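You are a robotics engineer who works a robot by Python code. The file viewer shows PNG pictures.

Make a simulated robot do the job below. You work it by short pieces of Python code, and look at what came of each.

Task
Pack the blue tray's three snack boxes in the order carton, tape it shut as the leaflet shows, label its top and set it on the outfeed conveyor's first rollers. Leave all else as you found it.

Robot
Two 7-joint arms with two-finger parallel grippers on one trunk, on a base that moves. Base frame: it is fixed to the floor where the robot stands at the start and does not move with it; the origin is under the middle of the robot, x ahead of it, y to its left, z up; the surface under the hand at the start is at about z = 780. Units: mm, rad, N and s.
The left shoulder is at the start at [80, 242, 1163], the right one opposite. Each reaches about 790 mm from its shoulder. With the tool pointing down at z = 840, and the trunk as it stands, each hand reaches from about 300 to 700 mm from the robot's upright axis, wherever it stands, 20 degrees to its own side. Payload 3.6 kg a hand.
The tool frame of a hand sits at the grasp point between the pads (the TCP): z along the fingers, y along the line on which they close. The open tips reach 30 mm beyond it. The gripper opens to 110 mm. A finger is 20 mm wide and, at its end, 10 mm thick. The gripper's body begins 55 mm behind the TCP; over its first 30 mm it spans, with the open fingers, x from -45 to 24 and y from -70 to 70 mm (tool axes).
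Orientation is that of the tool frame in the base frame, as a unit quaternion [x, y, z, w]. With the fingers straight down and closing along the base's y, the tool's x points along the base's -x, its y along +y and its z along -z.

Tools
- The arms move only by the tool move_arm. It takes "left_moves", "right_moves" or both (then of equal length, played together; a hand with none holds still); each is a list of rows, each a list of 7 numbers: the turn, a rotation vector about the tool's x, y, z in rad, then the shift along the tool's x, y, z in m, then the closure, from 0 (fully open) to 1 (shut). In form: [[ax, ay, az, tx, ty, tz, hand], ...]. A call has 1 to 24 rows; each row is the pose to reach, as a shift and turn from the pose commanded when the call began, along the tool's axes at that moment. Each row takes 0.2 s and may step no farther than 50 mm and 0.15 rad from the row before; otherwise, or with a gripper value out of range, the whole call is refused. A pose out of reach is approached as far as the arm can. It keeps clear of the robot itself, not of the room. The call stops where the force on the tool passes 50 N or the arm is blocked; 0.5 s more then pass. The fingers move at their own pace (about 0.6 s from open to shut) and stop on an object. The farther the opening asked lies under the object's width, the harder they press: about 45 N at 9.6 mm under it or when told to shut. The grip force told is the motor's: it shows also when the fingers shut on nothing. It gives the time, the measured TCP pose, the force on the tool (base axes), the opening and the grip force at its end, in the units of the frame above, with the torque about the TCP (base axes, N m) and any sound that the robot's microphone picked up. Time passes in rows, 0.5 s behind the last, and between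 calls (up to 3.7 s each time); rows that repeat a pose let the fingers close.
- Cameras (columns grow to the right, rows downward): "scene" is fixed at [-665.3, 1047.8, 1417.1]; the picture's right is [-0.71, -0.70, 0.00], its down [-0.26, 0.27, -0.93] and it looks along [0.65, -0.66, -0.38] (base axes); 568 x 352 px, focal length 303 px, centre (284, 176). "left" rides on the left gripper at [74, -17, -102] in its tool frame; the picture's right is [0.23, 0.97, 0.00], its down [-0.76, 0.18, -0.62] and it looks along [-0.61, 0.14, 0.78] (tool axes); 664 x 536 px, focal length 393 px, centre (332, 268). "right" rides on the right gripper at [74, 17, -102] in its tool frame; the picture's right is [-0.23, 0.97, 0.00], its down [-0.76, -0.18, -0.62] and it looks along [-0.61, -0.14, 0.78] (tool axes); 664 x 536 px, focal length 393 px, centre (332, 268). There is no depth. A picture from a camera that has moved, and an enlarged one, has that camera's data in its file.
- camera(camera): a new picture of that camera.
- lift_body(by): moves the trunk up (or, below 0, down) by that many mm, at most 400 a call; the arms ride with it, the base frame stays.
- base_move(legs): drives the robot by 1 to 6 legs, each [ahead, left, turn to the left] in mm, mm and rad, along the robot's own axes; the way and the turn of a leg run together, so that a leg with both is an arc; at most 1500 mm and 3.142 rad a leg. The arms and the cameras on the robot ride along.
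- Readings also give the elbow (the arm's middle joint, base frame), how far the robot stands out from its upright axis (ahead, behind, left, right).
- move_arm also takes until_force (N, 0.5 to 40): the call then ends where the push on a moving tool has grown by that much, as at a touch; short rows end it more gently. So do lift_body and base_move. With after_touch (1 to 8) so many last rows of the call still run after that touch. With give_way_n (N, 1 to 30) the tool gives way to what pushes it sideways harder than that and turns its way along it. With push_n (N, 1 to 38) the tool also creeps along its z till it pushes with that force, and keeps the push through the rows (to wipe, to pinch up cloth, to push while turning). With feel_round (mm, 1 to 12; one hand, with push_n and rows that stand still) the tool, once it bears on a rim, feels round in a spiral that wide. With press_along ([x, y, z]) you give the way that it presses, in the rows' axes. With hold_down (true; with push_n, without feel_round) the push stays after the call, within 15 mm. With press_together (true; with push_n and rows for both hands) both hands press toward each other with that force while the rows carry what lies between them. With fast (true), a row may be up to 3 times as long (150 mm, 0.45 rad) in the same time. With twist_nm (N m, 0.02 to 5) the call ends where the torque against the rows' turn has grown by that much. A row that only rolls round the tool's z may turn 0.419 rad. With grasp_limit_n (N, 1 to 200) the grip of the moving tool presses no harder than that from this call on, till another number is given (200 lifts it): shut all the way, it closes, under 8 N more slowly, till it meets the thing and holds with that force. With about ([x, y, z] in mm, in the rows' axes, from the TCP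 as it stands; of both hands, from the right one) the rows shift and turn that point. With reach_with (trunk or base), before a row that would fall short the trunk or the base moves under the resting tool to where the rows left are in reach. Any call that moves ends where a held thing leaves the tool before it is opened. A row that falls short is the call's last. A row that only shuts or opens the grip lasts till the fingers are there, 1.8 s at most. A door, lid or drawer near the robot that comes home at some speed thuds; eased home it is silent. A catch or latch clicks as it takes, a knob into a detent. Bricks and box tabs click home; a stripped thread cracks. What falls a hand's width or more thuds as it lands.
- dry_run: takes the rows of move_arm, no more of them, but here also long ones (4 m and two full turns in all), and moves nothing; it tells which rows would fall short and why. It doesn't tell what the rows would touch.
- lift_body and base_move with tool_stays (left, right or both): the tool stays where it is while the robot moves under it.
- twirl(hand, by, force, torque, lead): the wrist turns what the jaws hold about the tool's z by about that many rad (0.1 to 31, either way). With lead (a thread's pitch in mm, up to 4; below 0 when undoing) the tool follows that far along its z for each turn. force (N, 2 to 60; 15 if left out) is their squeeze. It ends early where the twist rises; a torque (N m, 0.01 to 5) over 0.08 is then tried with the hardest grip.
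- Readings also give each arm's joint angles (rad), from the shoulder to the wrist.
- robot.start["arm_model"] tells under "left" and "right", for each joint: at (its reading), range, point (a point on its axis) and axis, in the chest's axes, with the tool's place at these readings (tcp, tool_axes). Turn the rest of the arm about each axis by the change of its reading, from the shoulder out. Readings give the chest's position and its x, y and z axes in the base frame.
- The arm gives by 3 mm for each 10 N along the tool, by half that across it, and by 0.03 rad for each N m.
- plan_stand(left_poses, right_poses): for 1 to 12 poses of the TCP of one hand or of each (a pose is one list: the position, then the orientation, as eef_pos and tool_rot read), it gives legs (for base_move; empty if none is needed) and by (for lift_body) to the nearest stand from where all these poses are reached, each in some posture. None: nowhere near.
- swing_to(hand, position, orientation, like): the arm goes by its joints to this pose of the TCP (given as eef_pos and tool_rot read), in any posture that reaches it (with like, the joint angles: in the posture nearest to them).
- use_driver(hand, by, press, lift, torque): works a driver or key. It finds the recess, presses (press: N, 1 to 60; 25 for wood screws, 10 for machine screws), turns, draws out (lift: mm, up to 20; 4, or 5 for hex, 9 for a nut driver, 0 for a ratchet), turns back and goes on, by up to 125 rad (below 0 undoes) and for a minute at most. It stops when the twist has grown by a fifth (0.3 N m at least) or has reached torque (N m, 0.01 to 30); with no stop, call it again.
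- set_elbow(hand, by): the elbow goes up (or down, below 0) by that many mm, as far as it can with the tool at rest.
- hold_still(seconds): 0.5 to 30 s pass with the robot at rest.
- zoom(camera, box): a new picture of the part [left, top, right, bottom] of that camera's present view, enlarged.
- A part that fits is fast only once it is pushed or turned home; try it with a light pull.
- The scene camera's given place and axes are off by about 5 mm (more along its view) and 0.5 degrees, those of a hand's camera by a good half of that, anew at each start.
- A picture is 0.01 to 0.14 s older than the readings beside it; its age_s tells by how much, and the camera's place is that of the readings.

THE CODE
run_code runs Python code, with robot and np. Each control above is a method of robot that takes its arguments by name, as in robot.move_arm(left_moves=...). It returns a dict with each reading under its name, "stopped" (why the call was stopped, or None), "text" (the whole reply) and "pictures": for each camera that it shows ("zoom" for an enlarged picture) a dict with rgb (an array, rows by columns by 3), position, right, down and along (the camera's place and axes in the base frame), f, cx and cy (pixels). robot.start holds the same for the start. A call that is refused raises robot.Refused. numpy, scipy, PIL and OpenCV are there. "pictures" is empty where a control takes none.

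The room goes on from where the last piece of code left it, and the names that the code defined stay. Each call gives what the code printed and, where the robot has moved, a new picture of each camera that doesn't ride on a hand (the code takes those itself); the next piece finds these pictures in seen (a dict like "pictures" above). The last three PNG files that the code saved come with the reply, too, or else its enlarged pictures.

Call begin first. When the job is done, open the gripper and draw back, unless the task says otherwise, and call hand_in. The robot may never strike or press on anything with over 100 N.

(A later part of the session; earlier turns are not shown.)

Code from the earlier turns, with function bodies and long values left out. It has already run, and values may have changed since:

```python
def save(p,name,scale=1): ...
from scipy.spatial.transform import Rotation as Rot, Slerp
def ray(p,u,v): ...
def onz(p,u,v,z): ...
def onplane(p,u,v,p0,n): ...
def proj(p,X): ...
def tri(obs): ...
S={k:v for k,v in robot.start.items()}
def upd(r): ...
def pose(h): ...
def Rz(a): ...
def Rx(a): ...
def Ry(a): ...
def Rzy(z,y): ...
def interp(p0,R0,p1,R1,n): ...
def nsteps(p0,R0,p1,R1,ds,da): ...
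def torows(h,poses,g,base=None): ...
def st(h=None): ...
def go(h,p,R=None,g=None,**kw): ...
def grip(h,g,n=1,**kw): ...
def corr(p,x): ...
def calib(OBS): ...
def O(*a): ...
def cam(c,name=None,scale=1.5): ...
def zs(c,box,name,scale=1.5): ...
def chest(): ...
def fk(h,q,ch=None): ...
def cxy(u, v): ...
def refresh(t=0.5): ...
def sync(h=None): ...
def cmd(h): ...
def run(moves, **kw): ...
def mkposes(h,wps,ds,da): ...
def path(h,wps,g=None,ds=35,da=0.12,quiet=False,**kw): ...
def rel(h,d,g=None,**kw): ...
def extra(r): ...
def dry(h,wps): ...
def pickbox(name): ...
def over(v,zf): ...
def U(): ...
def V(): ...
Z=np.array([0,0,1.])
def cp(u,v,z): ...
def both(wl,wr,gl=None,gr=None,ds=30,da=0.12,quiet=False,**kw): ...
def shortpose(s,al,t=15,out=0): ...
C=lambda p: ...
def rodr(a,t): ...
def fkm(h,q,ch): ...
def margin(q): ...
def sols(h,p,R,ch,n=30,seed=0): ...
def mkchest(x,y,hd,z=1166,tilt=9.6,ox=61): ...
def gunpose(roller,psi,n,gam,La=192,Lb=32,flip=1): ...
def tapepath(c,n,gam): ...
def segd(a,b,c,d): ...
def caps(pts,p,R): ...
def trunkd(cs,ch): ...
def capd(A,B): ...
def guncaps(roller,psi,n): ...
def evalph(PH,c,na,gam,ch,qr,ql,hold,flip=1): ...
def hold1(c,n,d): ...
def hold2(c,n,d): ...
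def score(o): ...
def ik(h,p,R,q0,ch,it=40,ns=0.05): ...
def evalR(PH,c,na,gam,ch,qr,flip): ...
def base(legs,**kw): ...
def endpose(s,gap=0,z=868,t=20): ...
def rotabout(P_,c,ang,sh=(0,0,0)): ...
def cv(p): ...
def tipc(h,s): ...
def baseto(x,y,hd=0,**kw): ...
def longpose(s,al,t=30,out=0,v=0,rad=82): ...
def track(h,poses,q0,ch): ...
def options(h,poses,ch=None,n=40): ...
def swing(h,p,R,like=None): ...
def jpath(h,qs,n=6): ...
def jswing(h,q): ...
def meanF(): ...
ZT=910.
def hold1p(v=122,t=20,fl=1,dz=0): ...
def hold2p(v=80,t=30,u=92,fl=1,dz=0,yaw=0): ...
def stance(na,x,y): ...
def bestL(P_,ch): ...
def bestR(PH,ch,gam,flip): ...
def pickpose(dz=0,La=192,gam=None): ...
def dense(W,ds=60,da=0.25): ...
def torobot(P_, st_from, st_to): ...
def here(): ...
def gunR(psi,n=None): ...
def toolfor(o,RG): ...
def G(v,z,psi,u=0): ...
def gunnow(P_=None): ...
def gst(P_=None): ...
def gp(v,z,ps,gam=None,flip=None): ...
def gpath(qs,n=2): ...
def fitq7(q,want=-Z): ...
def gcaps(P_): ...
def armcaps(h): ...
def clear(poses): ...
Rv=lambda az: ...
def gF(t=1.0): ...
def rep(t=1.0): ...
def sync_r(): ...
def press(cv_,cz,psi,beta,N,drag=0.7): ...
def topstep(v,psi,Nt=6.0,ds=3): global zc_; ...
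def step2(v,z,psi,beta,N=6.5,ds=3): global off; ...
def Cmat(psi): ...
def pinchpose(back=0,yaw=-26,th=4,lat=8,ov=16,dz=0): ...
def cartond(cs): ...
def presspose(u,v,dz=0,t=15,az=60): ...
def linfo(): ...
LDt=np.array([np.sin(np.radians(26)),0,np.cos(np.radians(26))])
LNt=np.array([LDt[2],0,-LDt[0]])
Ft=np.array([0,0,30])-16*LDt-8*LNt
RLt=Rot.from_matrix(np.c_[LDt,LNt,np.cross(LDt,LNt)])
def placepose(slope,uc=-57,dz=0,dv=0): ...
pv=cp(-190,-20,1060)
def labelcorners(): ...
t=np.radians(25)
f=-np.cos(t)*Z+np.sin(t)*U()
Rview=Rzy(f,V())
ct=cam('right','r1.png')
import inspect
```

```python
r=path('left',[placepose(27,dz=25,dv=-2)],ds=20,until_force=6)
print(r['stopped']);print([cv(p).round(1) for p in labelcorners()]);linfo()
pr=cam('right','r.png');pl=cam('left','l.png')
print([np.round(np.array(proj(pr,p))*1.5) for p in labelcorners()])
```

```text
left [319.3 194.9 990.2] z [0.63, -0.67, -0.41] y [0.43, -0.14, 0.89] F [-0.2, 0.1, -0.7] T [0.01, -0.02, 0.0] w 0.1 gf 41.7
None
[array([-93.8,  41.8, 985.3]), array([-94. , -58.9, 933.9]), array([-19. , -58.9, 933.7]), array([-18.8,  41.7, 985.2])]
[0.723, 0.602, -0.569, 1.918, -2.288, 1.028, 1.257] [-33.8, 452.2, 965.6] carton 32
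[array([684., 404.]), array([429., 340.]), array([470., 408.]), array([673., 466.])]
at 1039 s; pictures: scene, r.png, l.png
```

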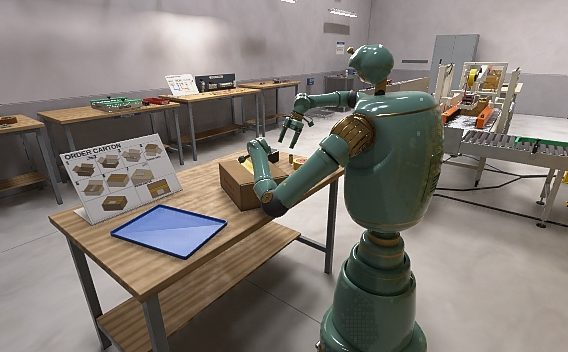

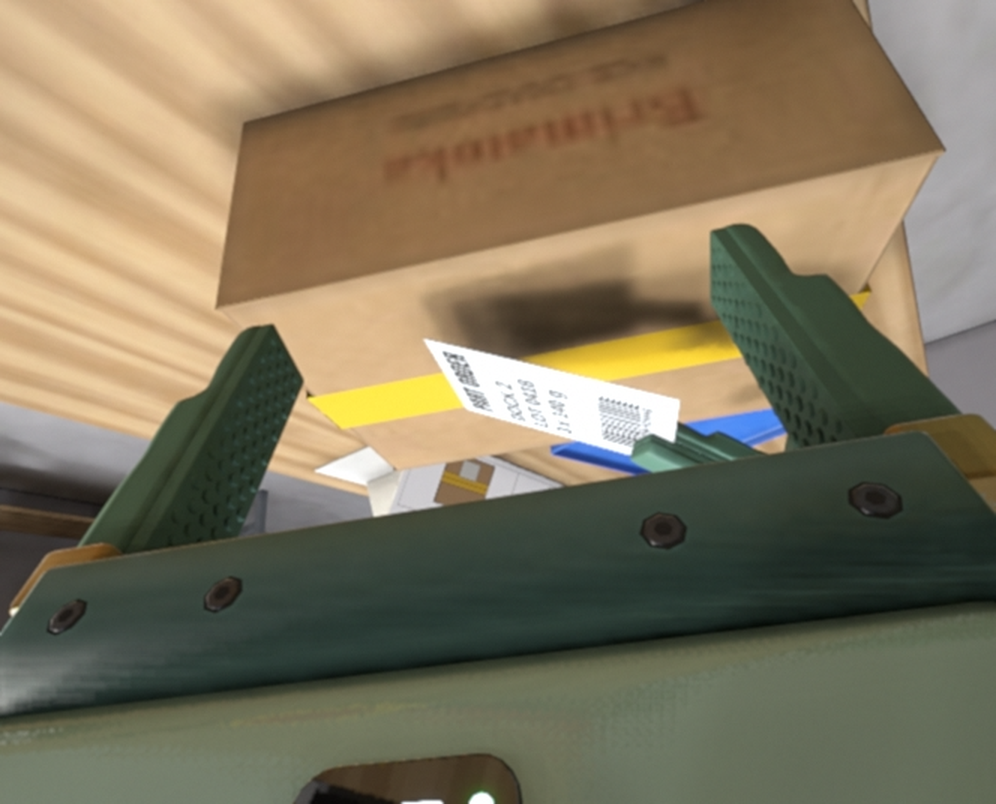

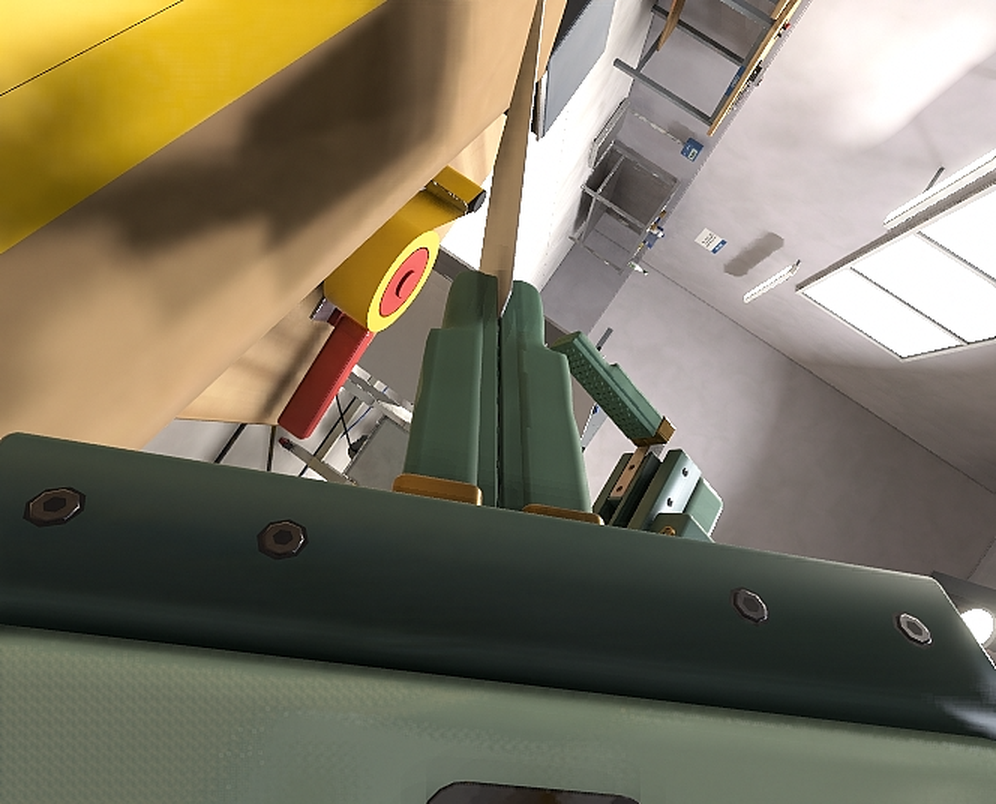

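```python
cs=armcaps('left')
for c in cs: print(cv(c[0]).round(),cv(c[1]).round(),c[2],round(cartond([c]),1))
p,R=placepose(27,dz=1,dv=-2)
for x in(-45,24):
  for y in(-70,70):
    for z in(-55,-85): print(x,y,z,cv(p+R.apply([x,y,z])).round())
zs('scene',[200,110,340,230],'s.png')
```

```text
[-119.  544. 1174.] [100. 469. 963.] 60 253.3
[100. 469. 963.] [  46.  204. 1067.] 50 112.7
[  46.  204. 1067.] [  11.  140. 1034.] 48 76.2
[  0. 140. 984.] [   0.   99. 1064.] 42 31.9
[ -13.   96. 1012.] [-46.  36. 981.] 22 49.2
[  74.  105. 1016.] [  47.  144. 1036.] 28 78.1
-45 -70 -55 [-52. 145. 936.]
-45 -70 -85 [-39. 169. 949.]
-45 70 -55 [ -52.   82. 1061.]
-45 70 -85 [ -39.  106. 1073.]
24 -70 -55 [ 10. 118. 923.]
24 -70 -85 [ 23. 142. 935.]
24 70 -55 [  10.   55. 1047.]
24 70 -85 [  23.   79. 1060.]
at 1041 s; pictures: s.png
```

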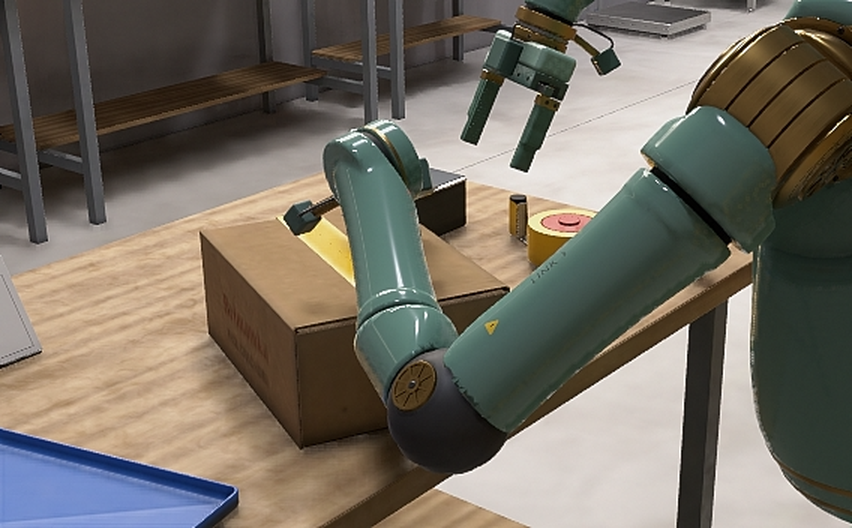

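```python
r=path('left',[placepose(27,dz=3,dv=-2)],ds=6,until_force=2.5)
print(r['stopped']);print([cv(p).round(1) for p in labelcorners()]);linfo()
pr=zs('right',[240,160,480,350],'r.png');pl=cam('left','l.png')
print([np.round(np.array(proj(pr,p))*1.5) for p in labelcorners()])
```

```text
left [317.7 193.4 968.2] z [0.63, -0.67, -0.41] y [0.43, -0.14, 0.89] F [0.5, -0.3, 0.6] T [-0.05, -0.02, -0.02] w 0.1 gf 41.3
None
[array([-95.7,  42.8, 963.3]), array([-96. , -57.8, 911.9]), array([-21. , -57.9, 911.7]), array([-20.7,  42.8, 963.2])]
[0.681, 0.593, -0.572, 1.892, -2.274, 0.984, 1.22] [-44.9, 449.0, 952.8] carton 11
[array([869., 318.]), array([189., 166.]), array([300., 373.]), array([845., 517.])]
at 1045 s; pictures: scene, r.png, l.png
```

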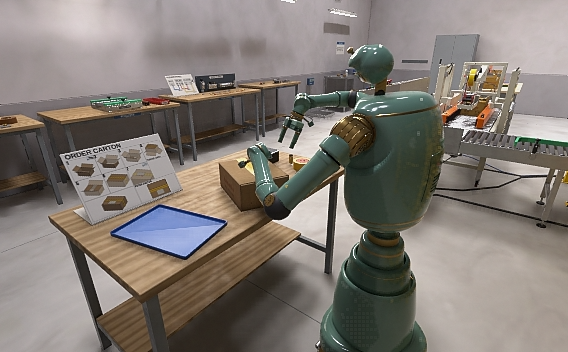

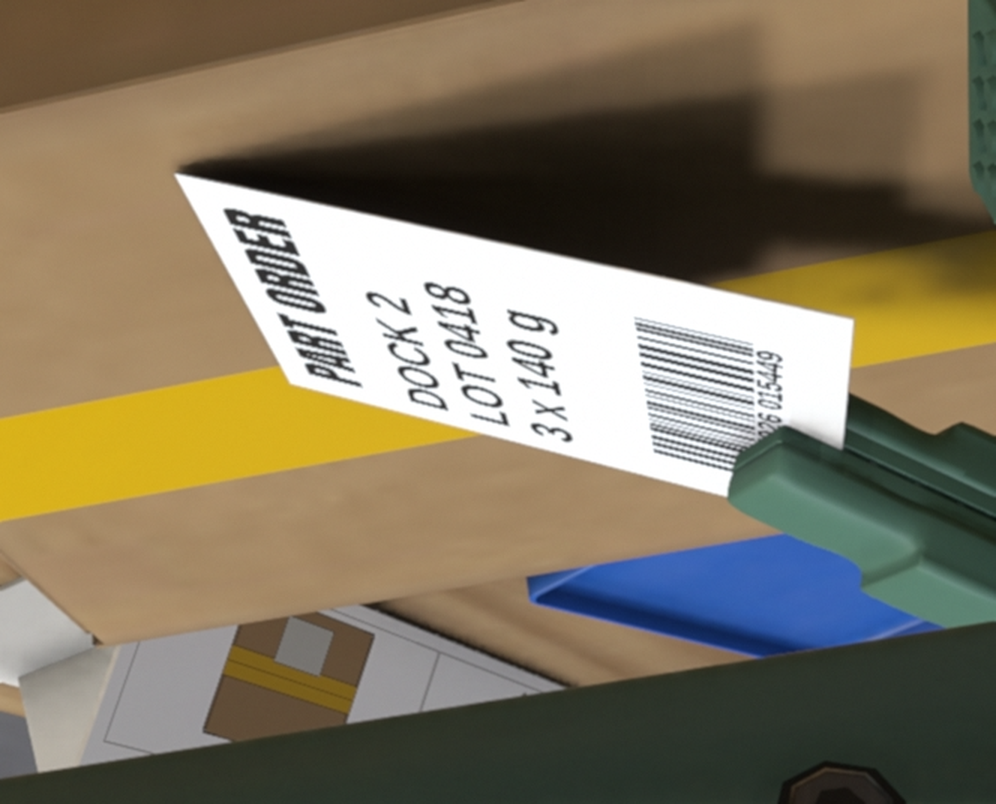

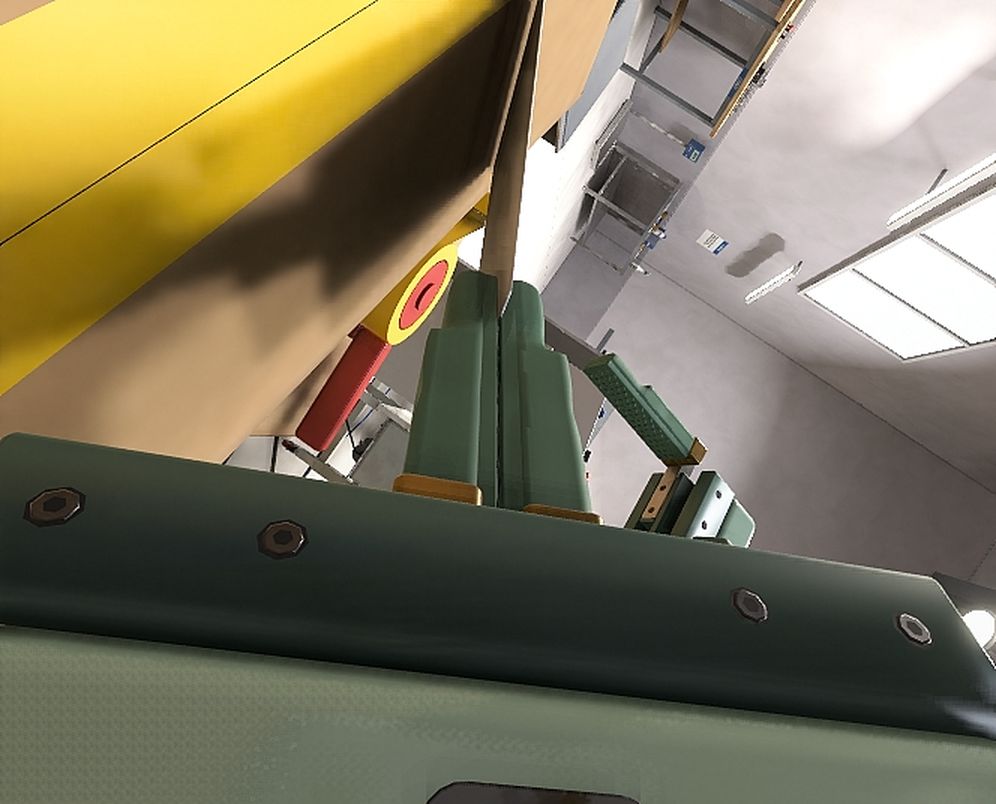

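```python
r=grip('left',0.8,n=2)
pr=zs('right',[240,160,480,350],'r1.png')
r=grip('left',0.52,n=2)
pr=zs('right',[240,160,480,350],'r.png');pl=cam('left','l.png')
```

```text
left [318.7 194.4 969.5] z [0.62, -0.67, -0.41] y [0.44, -0.14, 0.89] F [-0.2, 0.5, -0.9] T [-0.01, -0.01, -0.01] w 22.1 gf 0.0
left [318.3 193.7 968.6] z [0.62, -0.67, -0.41] y [0.44, -0.14, 0.89] F [0.2, 0.1, -0.6] T [0.0, 0.01, 0.01] w 53.2 gf 0.2
at 1050 s; pictures: scene, r1.png, r.png, l.png
```

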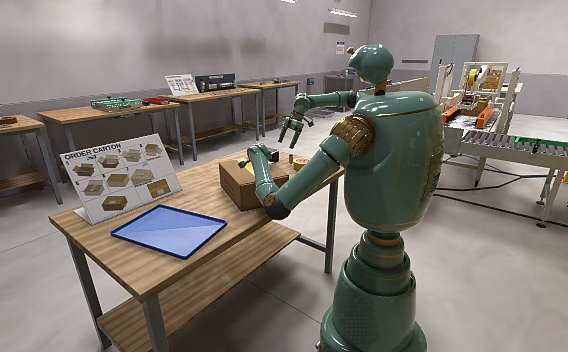

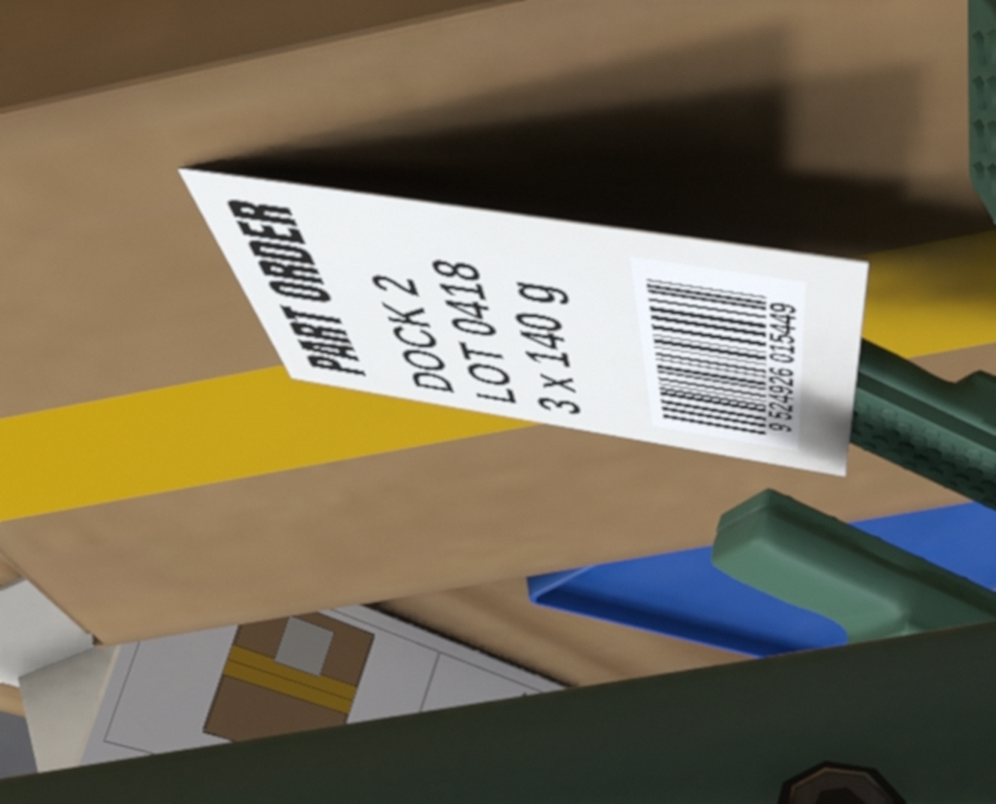

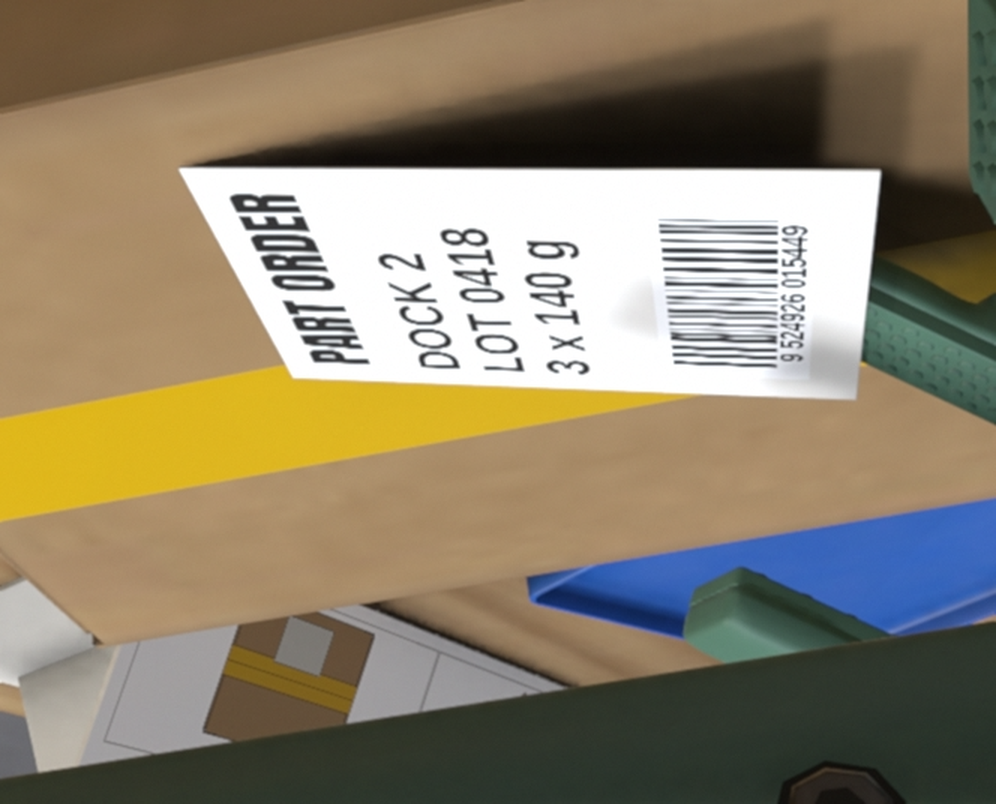

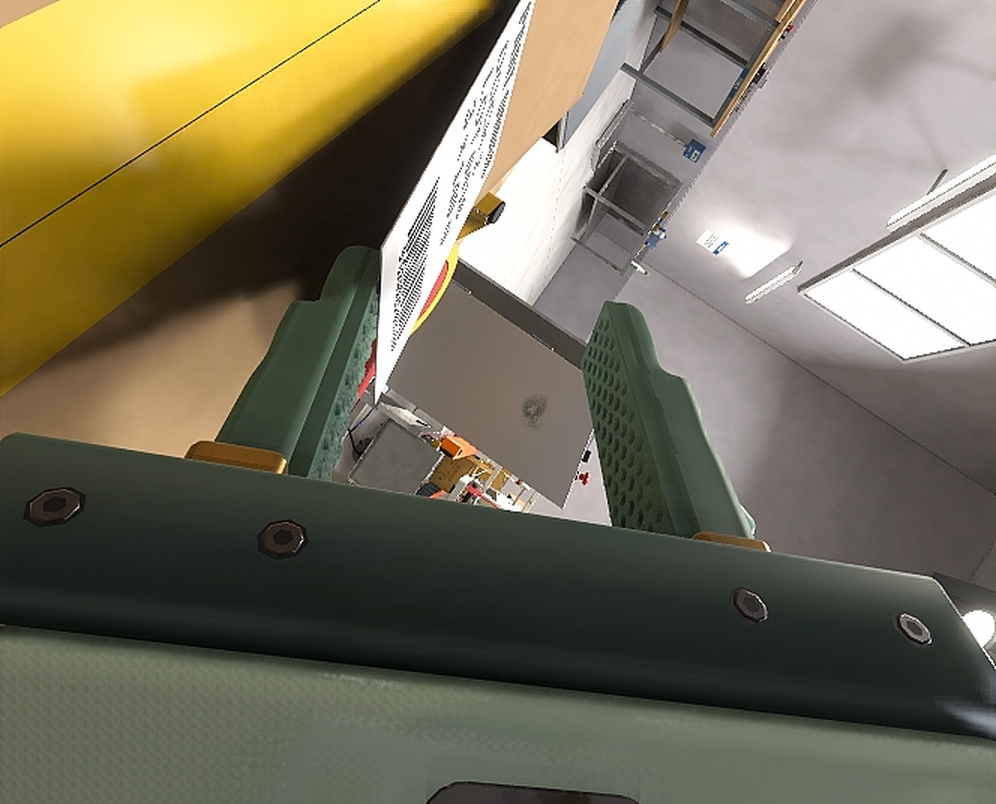

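```python
r=rel('left',V()*10,ds=2.5,until_force=4)
pr=zs('right',[240,130,480,320],'r1.png')
r=rel('left',V()*22,ds=3,until_force=4)
pr=zs('right',[240,130,480,320],'r.png');pl=cam('left','l.png')
```

```text
left [308.7 196.8 968.5] z [0.62, -0.67, -0.41] y [0.44, -0.14, 0.89] F [0.0, -0.4, -0.3] T [0.04, 0.01, -0.03] w 53.2 gf 0.0
left [286.8 202.9 969.3] z [0.62, -0.67, -0.41] y [0.44, -0.14, 0.89] F [-0.2, -0.8, -0.6] T [0.0, -0.01, 0.03] w 53.2 gf 0.1
at 1057 s; pictures: scene, r1.png, r.png, l.png
```

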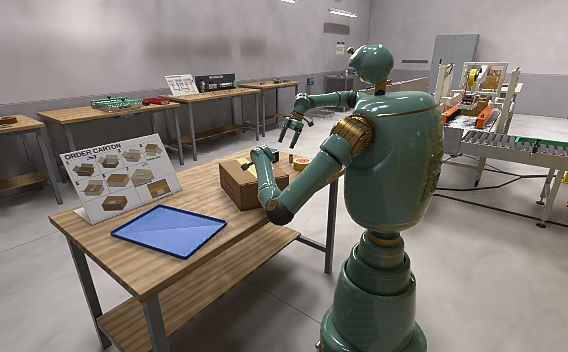

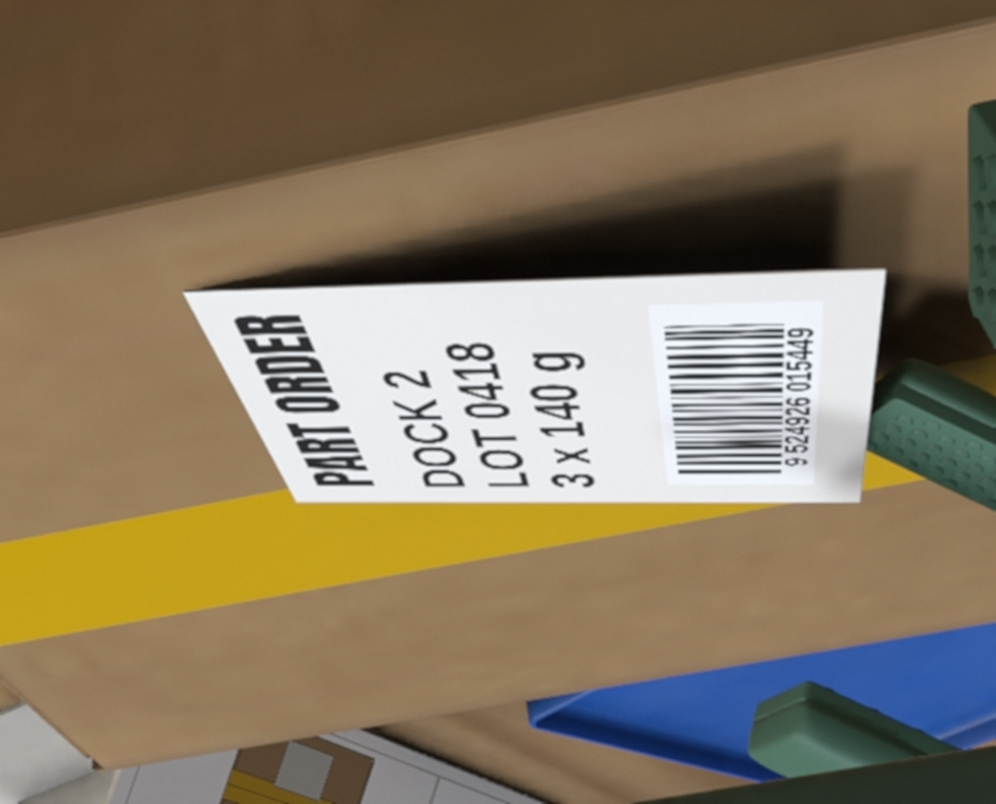

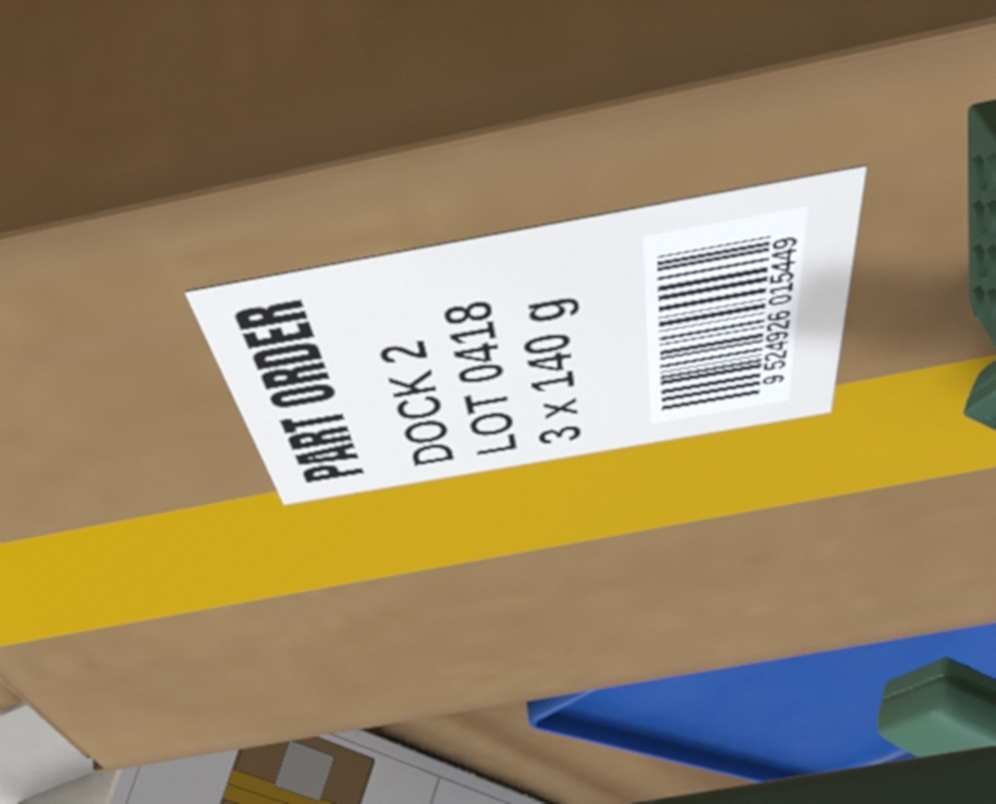

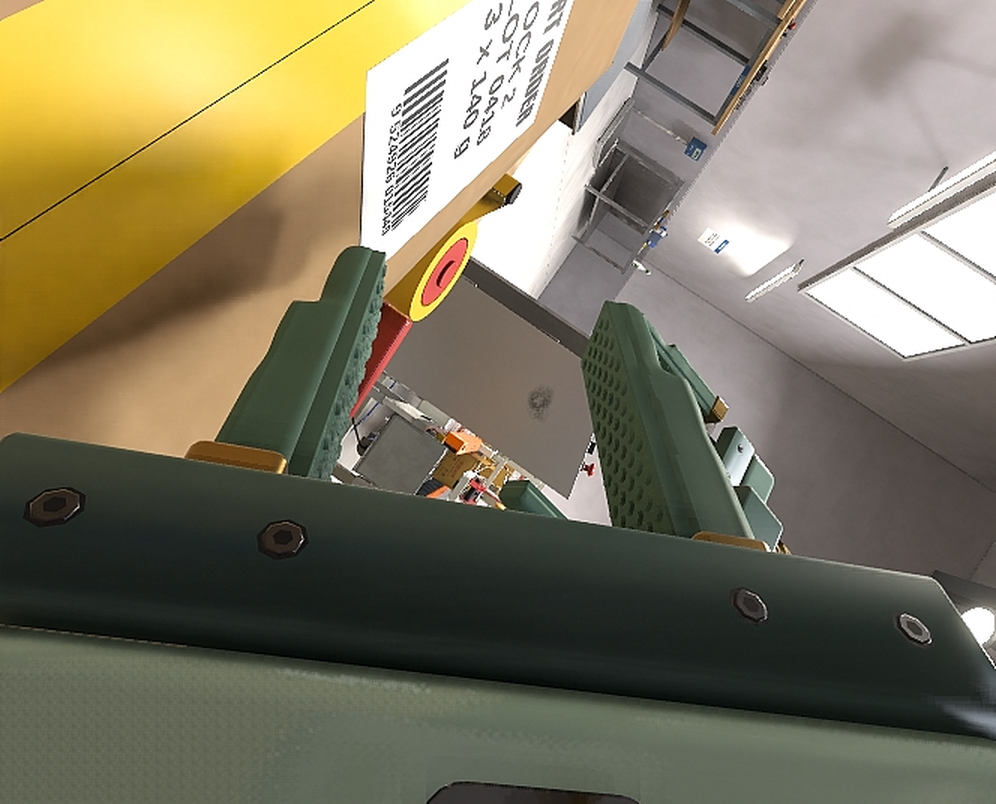

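```python
for px in [(186,292),(866,167),(831,412),(284,505)]:
    print(cv(onz(pr,px[0]/1.5,px[1]/1.5,ZT)).round(1)) if len(inspect.signature(onz).parameters)>=4 else print(cv(onz(pr,(px[0]/1.5,px[1]/1.5),ZT)).round(1))
r=rel('left',V()*30+Z*100,ds=25)
linfo()
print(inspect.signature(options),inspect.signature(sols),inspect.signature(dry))
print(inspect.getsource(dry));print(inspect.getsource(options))
print(S['right_joint angles'],S['right_elbow'],S['chest position'])
```

```text
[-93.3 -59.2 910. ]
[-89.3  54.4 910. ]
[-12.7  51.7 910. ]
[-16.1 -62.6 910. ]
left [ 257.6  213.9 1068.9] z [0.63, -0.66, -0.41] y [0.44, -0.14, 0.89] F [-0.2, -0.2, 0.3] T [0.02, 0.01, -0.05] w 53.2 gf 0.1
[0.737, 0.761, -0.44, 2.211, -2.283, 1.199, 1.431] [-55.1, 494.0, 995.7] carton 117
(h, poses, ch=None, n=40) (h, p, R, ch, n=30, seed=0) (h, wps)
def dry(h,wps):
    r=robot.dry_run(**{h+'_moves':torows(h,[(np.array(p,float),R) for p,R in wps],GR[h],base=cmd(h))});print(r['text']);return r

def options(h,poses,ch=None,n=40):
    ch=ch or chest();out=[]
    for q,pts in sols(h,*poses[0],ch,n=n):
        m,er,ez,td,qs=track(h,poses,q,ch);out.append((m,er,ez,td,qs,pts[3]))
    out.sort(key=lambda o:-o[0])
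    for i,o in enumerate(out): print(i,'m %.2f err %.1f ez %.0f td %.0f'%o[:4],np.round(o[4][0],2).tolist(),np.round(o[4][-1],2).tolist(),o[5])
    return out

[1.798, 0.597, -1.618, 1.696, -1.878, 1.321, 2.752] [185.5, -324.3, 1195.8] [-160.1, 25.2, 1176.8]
at 1060 s; pictures: scene
```

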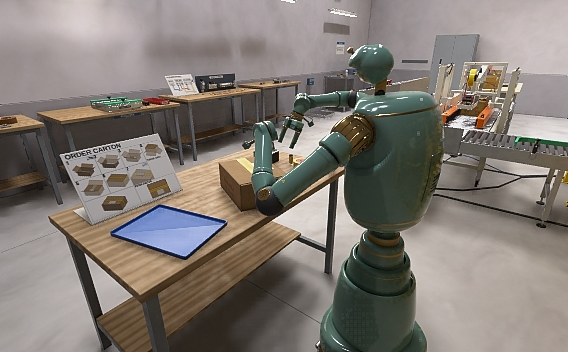

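```python
r=rel('left',V()*60+U()*40+Z*20,ds=25);linfo()
p,R=pose('right');M=R.as_matrix();print(M.round(2))
# reduce the tilt to about 10 deg, keep the azimuth
f=M[:,2];h=f.copy();h[2]=0;h/=np.linalg.norm(h)
t=np.radians(10);f2=np.sin(t)*h-np.cos(t)*Z
ax=np.cross(f,f2);Rp=Rot.from_rotvec(ax/np.linalg.norm(ax)*np.arcsin(np.linalg.norm(ax)))*R
print(Rp.as_matrix().round(2))
def pp(u,v,dz): 
    # lowest edge of the shut tips
    c=[Rp.apply([x,0,30]) for x in(-8,8)];c=min(c,key=lambda a:a[2])
    return cp(u,v,ZT+dz)-c,Rp
spots=[(-53,-4),(-53,-48),(-53,40),(-80,40),(-80,-4),(-80,-48),(-27,-48),(-26,-4),(-25,40)]
dry('right',[pp(-53,-4,60)]+[pp(u,v,-2) for u,v in spots]);
```

```text
left [ 213.6  269.4 1089.1] z [0.62, -0.67, -0.41] y [0.44, -0.14, 0.89] F [0.5, 0.0, 0.3] T [0.0, 0.01, 0.01] w 53.2 gf 0.0
[0.559, 0.977, -0.19, 2.304, -2.014, 1.147, 1.358] [-119.5, 535.9, 1021.8] carton 147
[[-0.3 -0.9  0.1]
 [-0.9  0.3  0.4]
 [-0.4 -0.  -0.9]]
[[-0.3 -0.9  0.1]
 [-0.9  0.3  0.2]
 [-0.2 -0.  -1. ]]
right hand would fall short: row 8 (row 8: the arm is stretched; short by 25.0 mm and 0.0 rad; another posture of the arm reaches the last pose; with reach_with the robot looks for a place from which the rows are in reach)
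at 1063 s; pictures: scene
```

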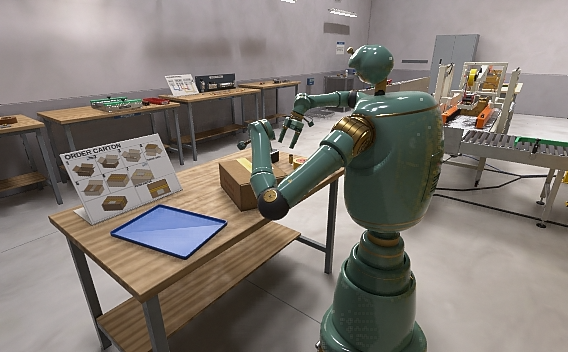

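```python
t=np.radians(24);f2=np.sin(t)*h-np.cos(t)*Z
ax=np.cross(f,f2);Rp=Rot.from_rotvec(ax/np.linalg.norm(ax)*np.arcsin(np.linalg.norm(ax)))*R
dry('right',[pp(-53,-4,60)]+[pp(u,v,-3) for u,v in spots]);
ch=chest()
for u,v in spots:
    p_,R_=pp(u,v,-3);q=ik('right',p_,R_,np.array(S['right_joint angles']),ch) if False else None
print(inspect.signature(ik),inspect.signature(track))
print(track('right',mkposes('right',[pp(-53,-4,60)]+[pp(u,v,-3) for u,v in spots],35,.12),np.array(S['right_joint angles']),ch)[:4])
```

```text
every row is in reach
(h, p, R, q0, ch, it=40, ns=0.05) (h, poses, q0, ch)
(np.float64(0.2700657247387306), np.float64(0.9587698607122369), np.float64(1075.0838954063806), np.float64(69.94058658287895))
at 1065 s; pictures: scene
```

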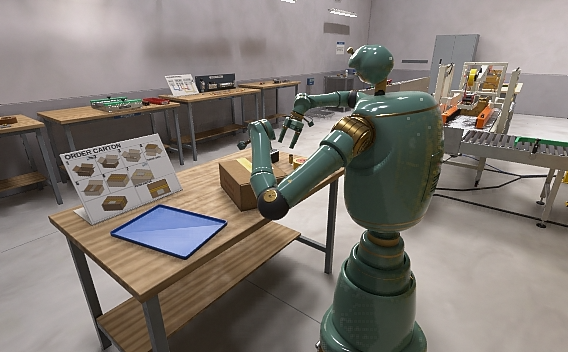

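```python
grip('right',1.0,n=1)
r=path('right',[pp(-53,-4,60),pp(-53,-4,10)],g=1.0,ds=30)
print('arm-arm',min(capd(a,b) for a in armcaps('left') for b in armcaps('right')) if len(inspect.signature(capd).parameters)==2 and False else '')
r=path('right',[pp(-53,-4,-8)],ds=1.5,until_force=7)
print(r['stopped']);
r=upd(robot.hold_still(seconds=1.0));print(r['right_mean force'],cv(pose('right')[0]+pose('right')[1].apply([0,0,30])))
cam('left','l.png');cam('right','r.png');
```

```text
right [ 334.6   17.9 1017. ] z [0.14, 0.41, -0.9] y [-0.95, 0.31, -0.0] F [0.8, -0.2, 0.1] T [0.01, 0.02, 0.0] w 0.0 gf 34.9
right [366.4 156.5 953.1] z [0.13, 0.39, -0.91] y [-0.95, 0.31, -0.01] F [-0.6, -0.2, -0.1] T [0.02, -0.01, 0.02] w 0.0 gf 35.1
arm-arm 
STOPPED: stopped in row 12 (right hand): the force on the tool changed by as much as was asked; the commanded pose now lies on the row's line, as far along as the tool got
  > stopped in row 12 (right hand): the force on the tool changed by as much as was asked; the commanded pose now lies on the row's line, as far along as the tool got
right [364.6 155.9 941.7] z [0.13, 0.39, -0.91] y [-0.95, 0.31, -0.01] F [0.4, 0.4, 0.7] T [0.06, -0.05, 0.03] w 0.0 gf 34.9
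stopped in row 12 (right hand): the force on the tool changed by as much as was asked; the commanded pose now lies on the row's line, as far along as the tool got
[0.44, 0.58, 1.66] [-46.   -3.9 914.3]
at 1075 s; pictures: scene, l.png, r.png
```

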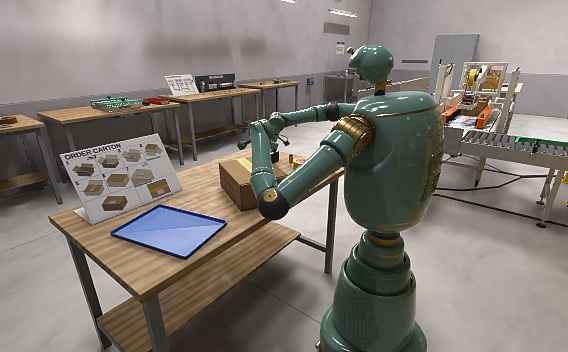

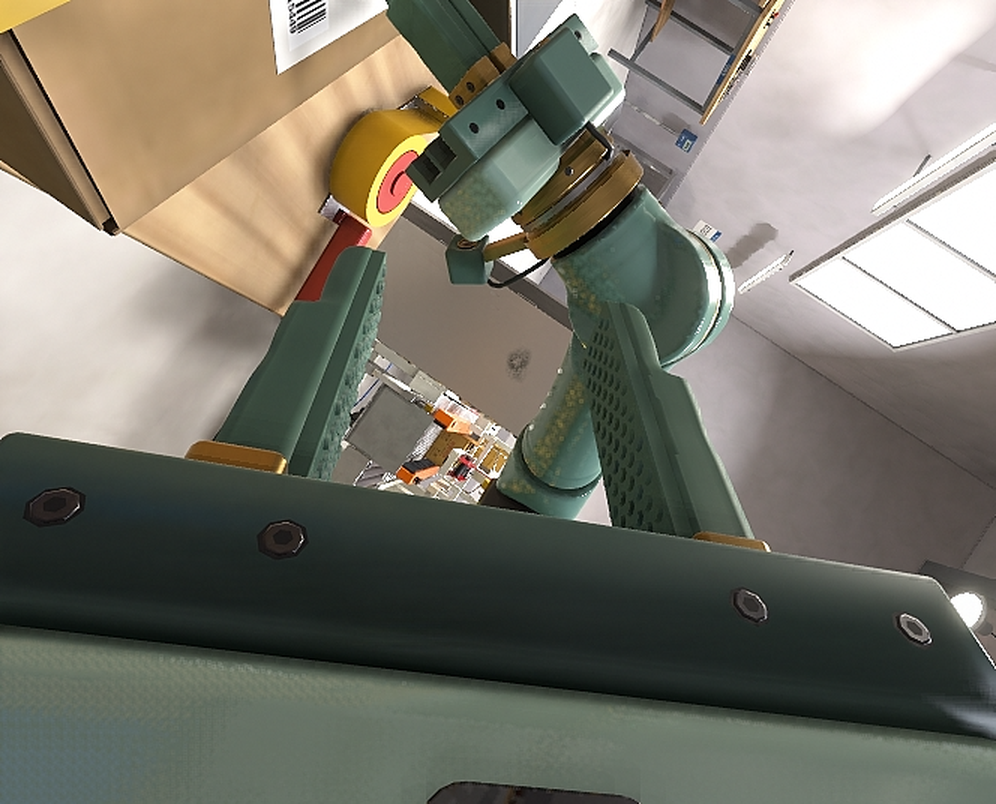

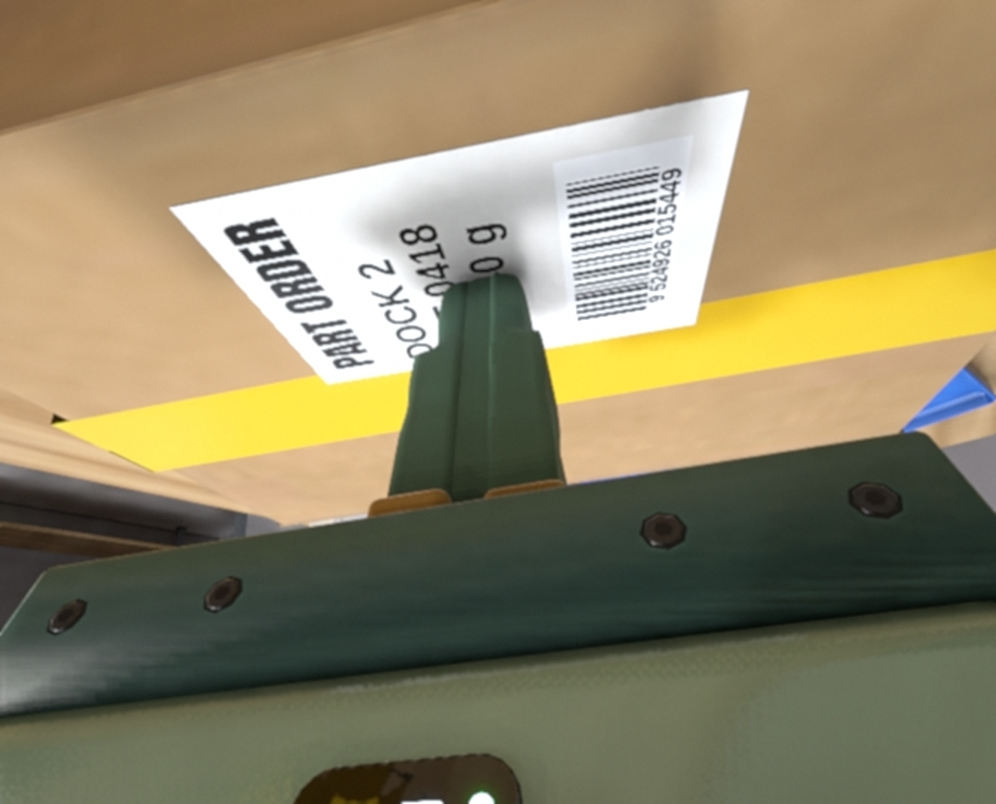

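```python
def pressto(F=10,maxd=7):
    d=0
    while d<maxd:
        r=upd(robot.hold_still(seconds=0.6));fz=r['right_mean force'][2]
        if fz>F-1.5: break
        s=min(2.5,max(0.8,(F-fz)/4));d+=s
        r=rel('right',[0,0,-s],quiet=True)
    r=upd(robot.hold_still(seconds=1.0))
    print('pressed',r['right_mean force'],'z',cv(pose('right')[0]+pose('right')[1].apply([0,0,30])).round(1), r.get('text','').count('heard'))
pressto(10)
for u,v in spots[1:3]:
    rel('right',[0,0,14],quiet=True)
    path('right',[pp(u,v,8)],quiet=True)
    r=path('right',[pp(u,v,0)],ds=3,quiet=True)
    pressto(10)
rel('right',[0,0,40])
cam('right','r.png');
```

```text
pressed [1.06, 1.17, 9.02] z [-46.2  -3.7 913.9] 0
pressed [1.95, -0.03, 8.96] z [-46.7 -48.  913.6] 0
pressed [0.58, 0.44, 9.02] z [-44.7  39.1 913.9] 0
right [320.9 170.4 976.4] z [0.13, 0.38, -0.91] y [-0.95, 0.31, 0.0] F [0.7, -0.8, 0.1] T [-0.03, 0.04, 0.03] w 0.0 gf 34.3
at 1098 s; pictures: scene, r.png
```

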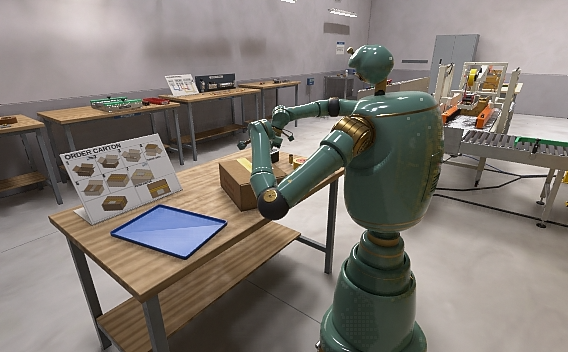

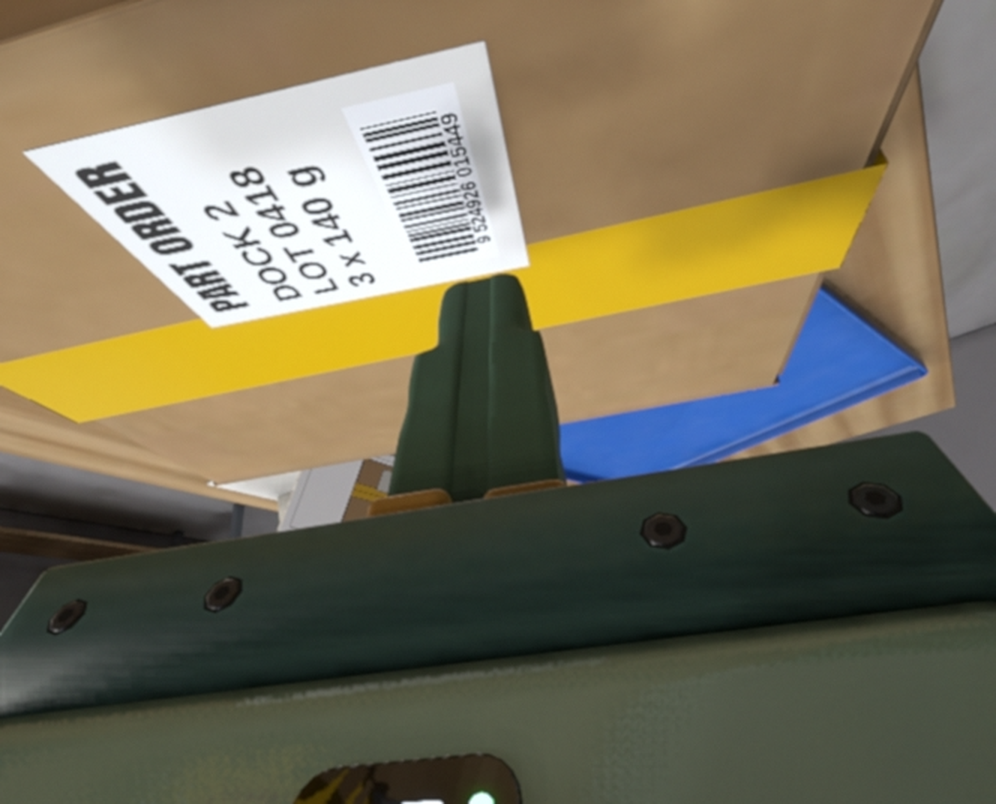

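```python
for u,v in spots[3:]:
    path('right',[pp(u,v,10)],quiet=True)
    r=path('right',[pp(u,v,0)],ds=3,quiet=True)
    pressto(11)
    rel('right',[0,0,13],quiet=True)
path('right',[pp(-53,-30,10)],quiet=True)
path('right',[pp(-53,-30,40)])
p0=cam('right','r0.png')
path('right',[pp(-53,-30,8)],quiet=True);path('right',[pp(-53,-30,0.5)],ds=3,quiet=True)
r=upd(robot.hold_still(seconds=0.6));print(r['right_mean force'])
for v in(-20,-5,10,25):
    r=path('right',[pp(-53,v,0.5)],ds=3,quiet=True);print(v,S['right_contact_force'])
rel('right',[0,0,15],quiet=True)
path('right',[pp(-53,-30,40)])
p1=cam('right','r.png')
```

```text
pressed [0.24, 0.05, 10.59] z [-73.1  41.4 914.7] 0
pressed [0.75, 0.9, 10.86] z [-72.7  -3.9 914.7] 0
pressed [-1.19, -1.22, 11.16] z [-73.2 -48.2 913.8] 0
pressed [1.14, 0.53, 11.24] z [-19.3 -48.8 912.9] 0
pressed [0.89, 1.54, 10.79] z [-18.7  -3.4 913. ] 0
pressed [-0.89, -0.31, 11.23] z [-17.7  40.1 913.8] 0
right [391.6 147.2 981.7] z [0.13, 0.38, -0.91] y [-0.95, 0.32, 0.0] F [0.3, 0.0, 0.3] T [-0.03, 0.01, -0.01] w 0.0 gf 34.6
[0.72, 1.02, 2.21]
-20 [1.5, -0.8, 2.6]
-5 [0.4, -0.3, -0.2]
10 [-0.6, 0.1, 0.6]
25 [0.8, -0.2, 1.3]
right [389.8 148.2 978. ] z [0.12, 0.39, -0.91] y [-0.95, 0.31, 0.0] F [-0.7, 0.8, 0.9] T [-0.02, 0.04, 0.0] w 0.0 gf 35.0
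at 1163 s; pictures: scene, r0.png, r.png
```

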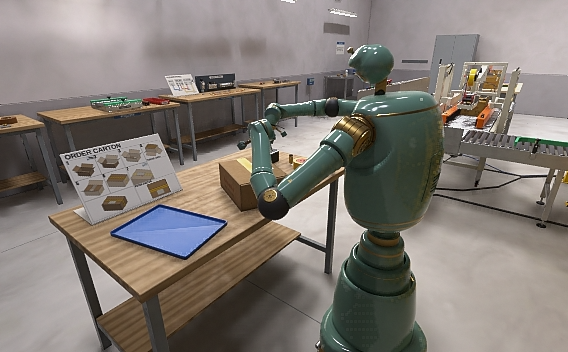

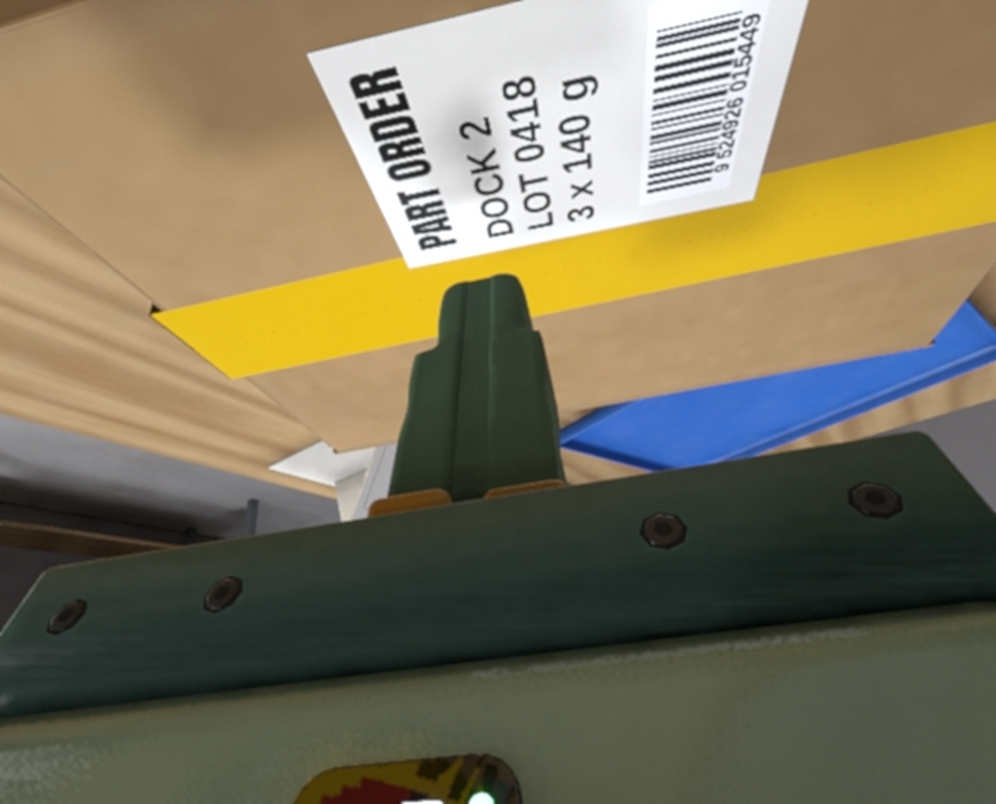

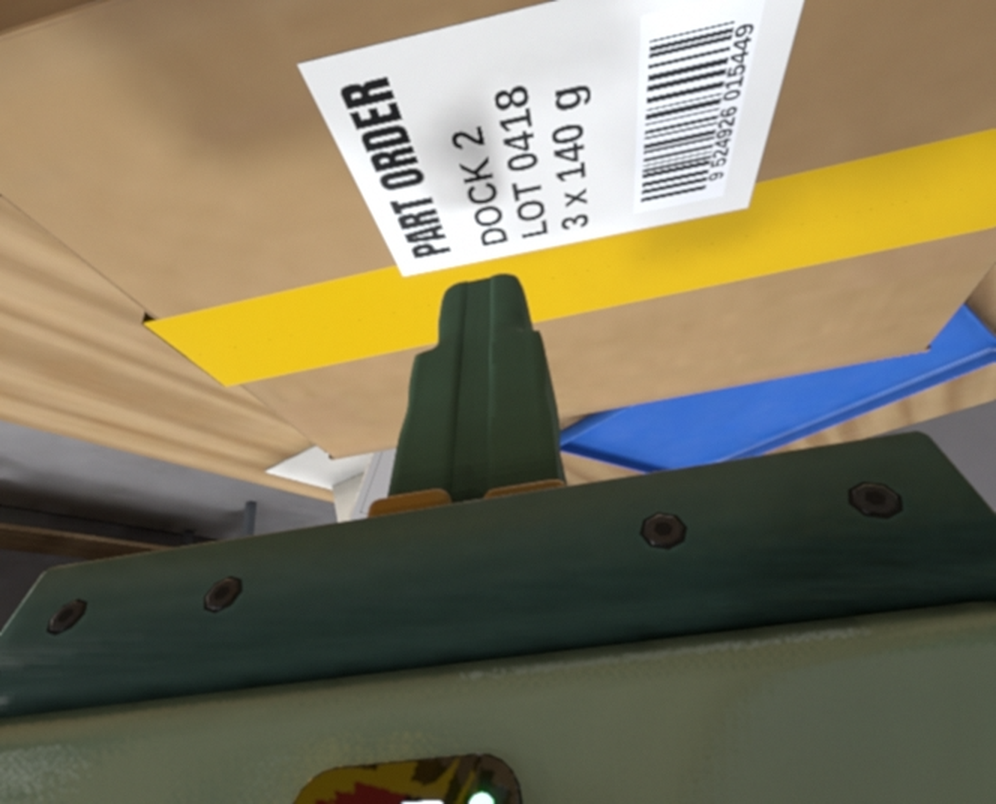

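```python
path('right',[pp(-60,10,8)],quiet=True);path('right',[pp(-60,10,0.3)],ds=3,quiet=True)
pressto(5)
for k in range(4):
    r=rel('right',-V()*6,ds=2,quiet=True);print(S['right_contact_force'],cv(pose('right')[0]).round(1))
rel('right',[0,0,15],quiet=True)
path('right',[pp(-53,-30,40)])
p2=cam('right','r.png')
```

```text
pressed [2.2, -0.01, 5.24] z [-54.3   8.6 913.6] 0
[-2.7, 1.0, 6.4] [-65.    6.9 941.3]
[-2.5, 0.9, 5.5] [-64.6   0.4 941.6]
[-2.8, 0.9, 6.9] [-65.2  -6.2 940.7]
[-2.9, 0.2, 6.3] [-65.1 -11.3 941.4]
right [391.  146.4 982.9] z [0.12, 0.39, -0.91] y [-0.95, 0.31, 0.0] F [0.4, -0.7, 0.0] T [0.0, 0.0, -0.01] w 0.0 gf 34.9
at 1176 s; pictures: scene, r.png
```

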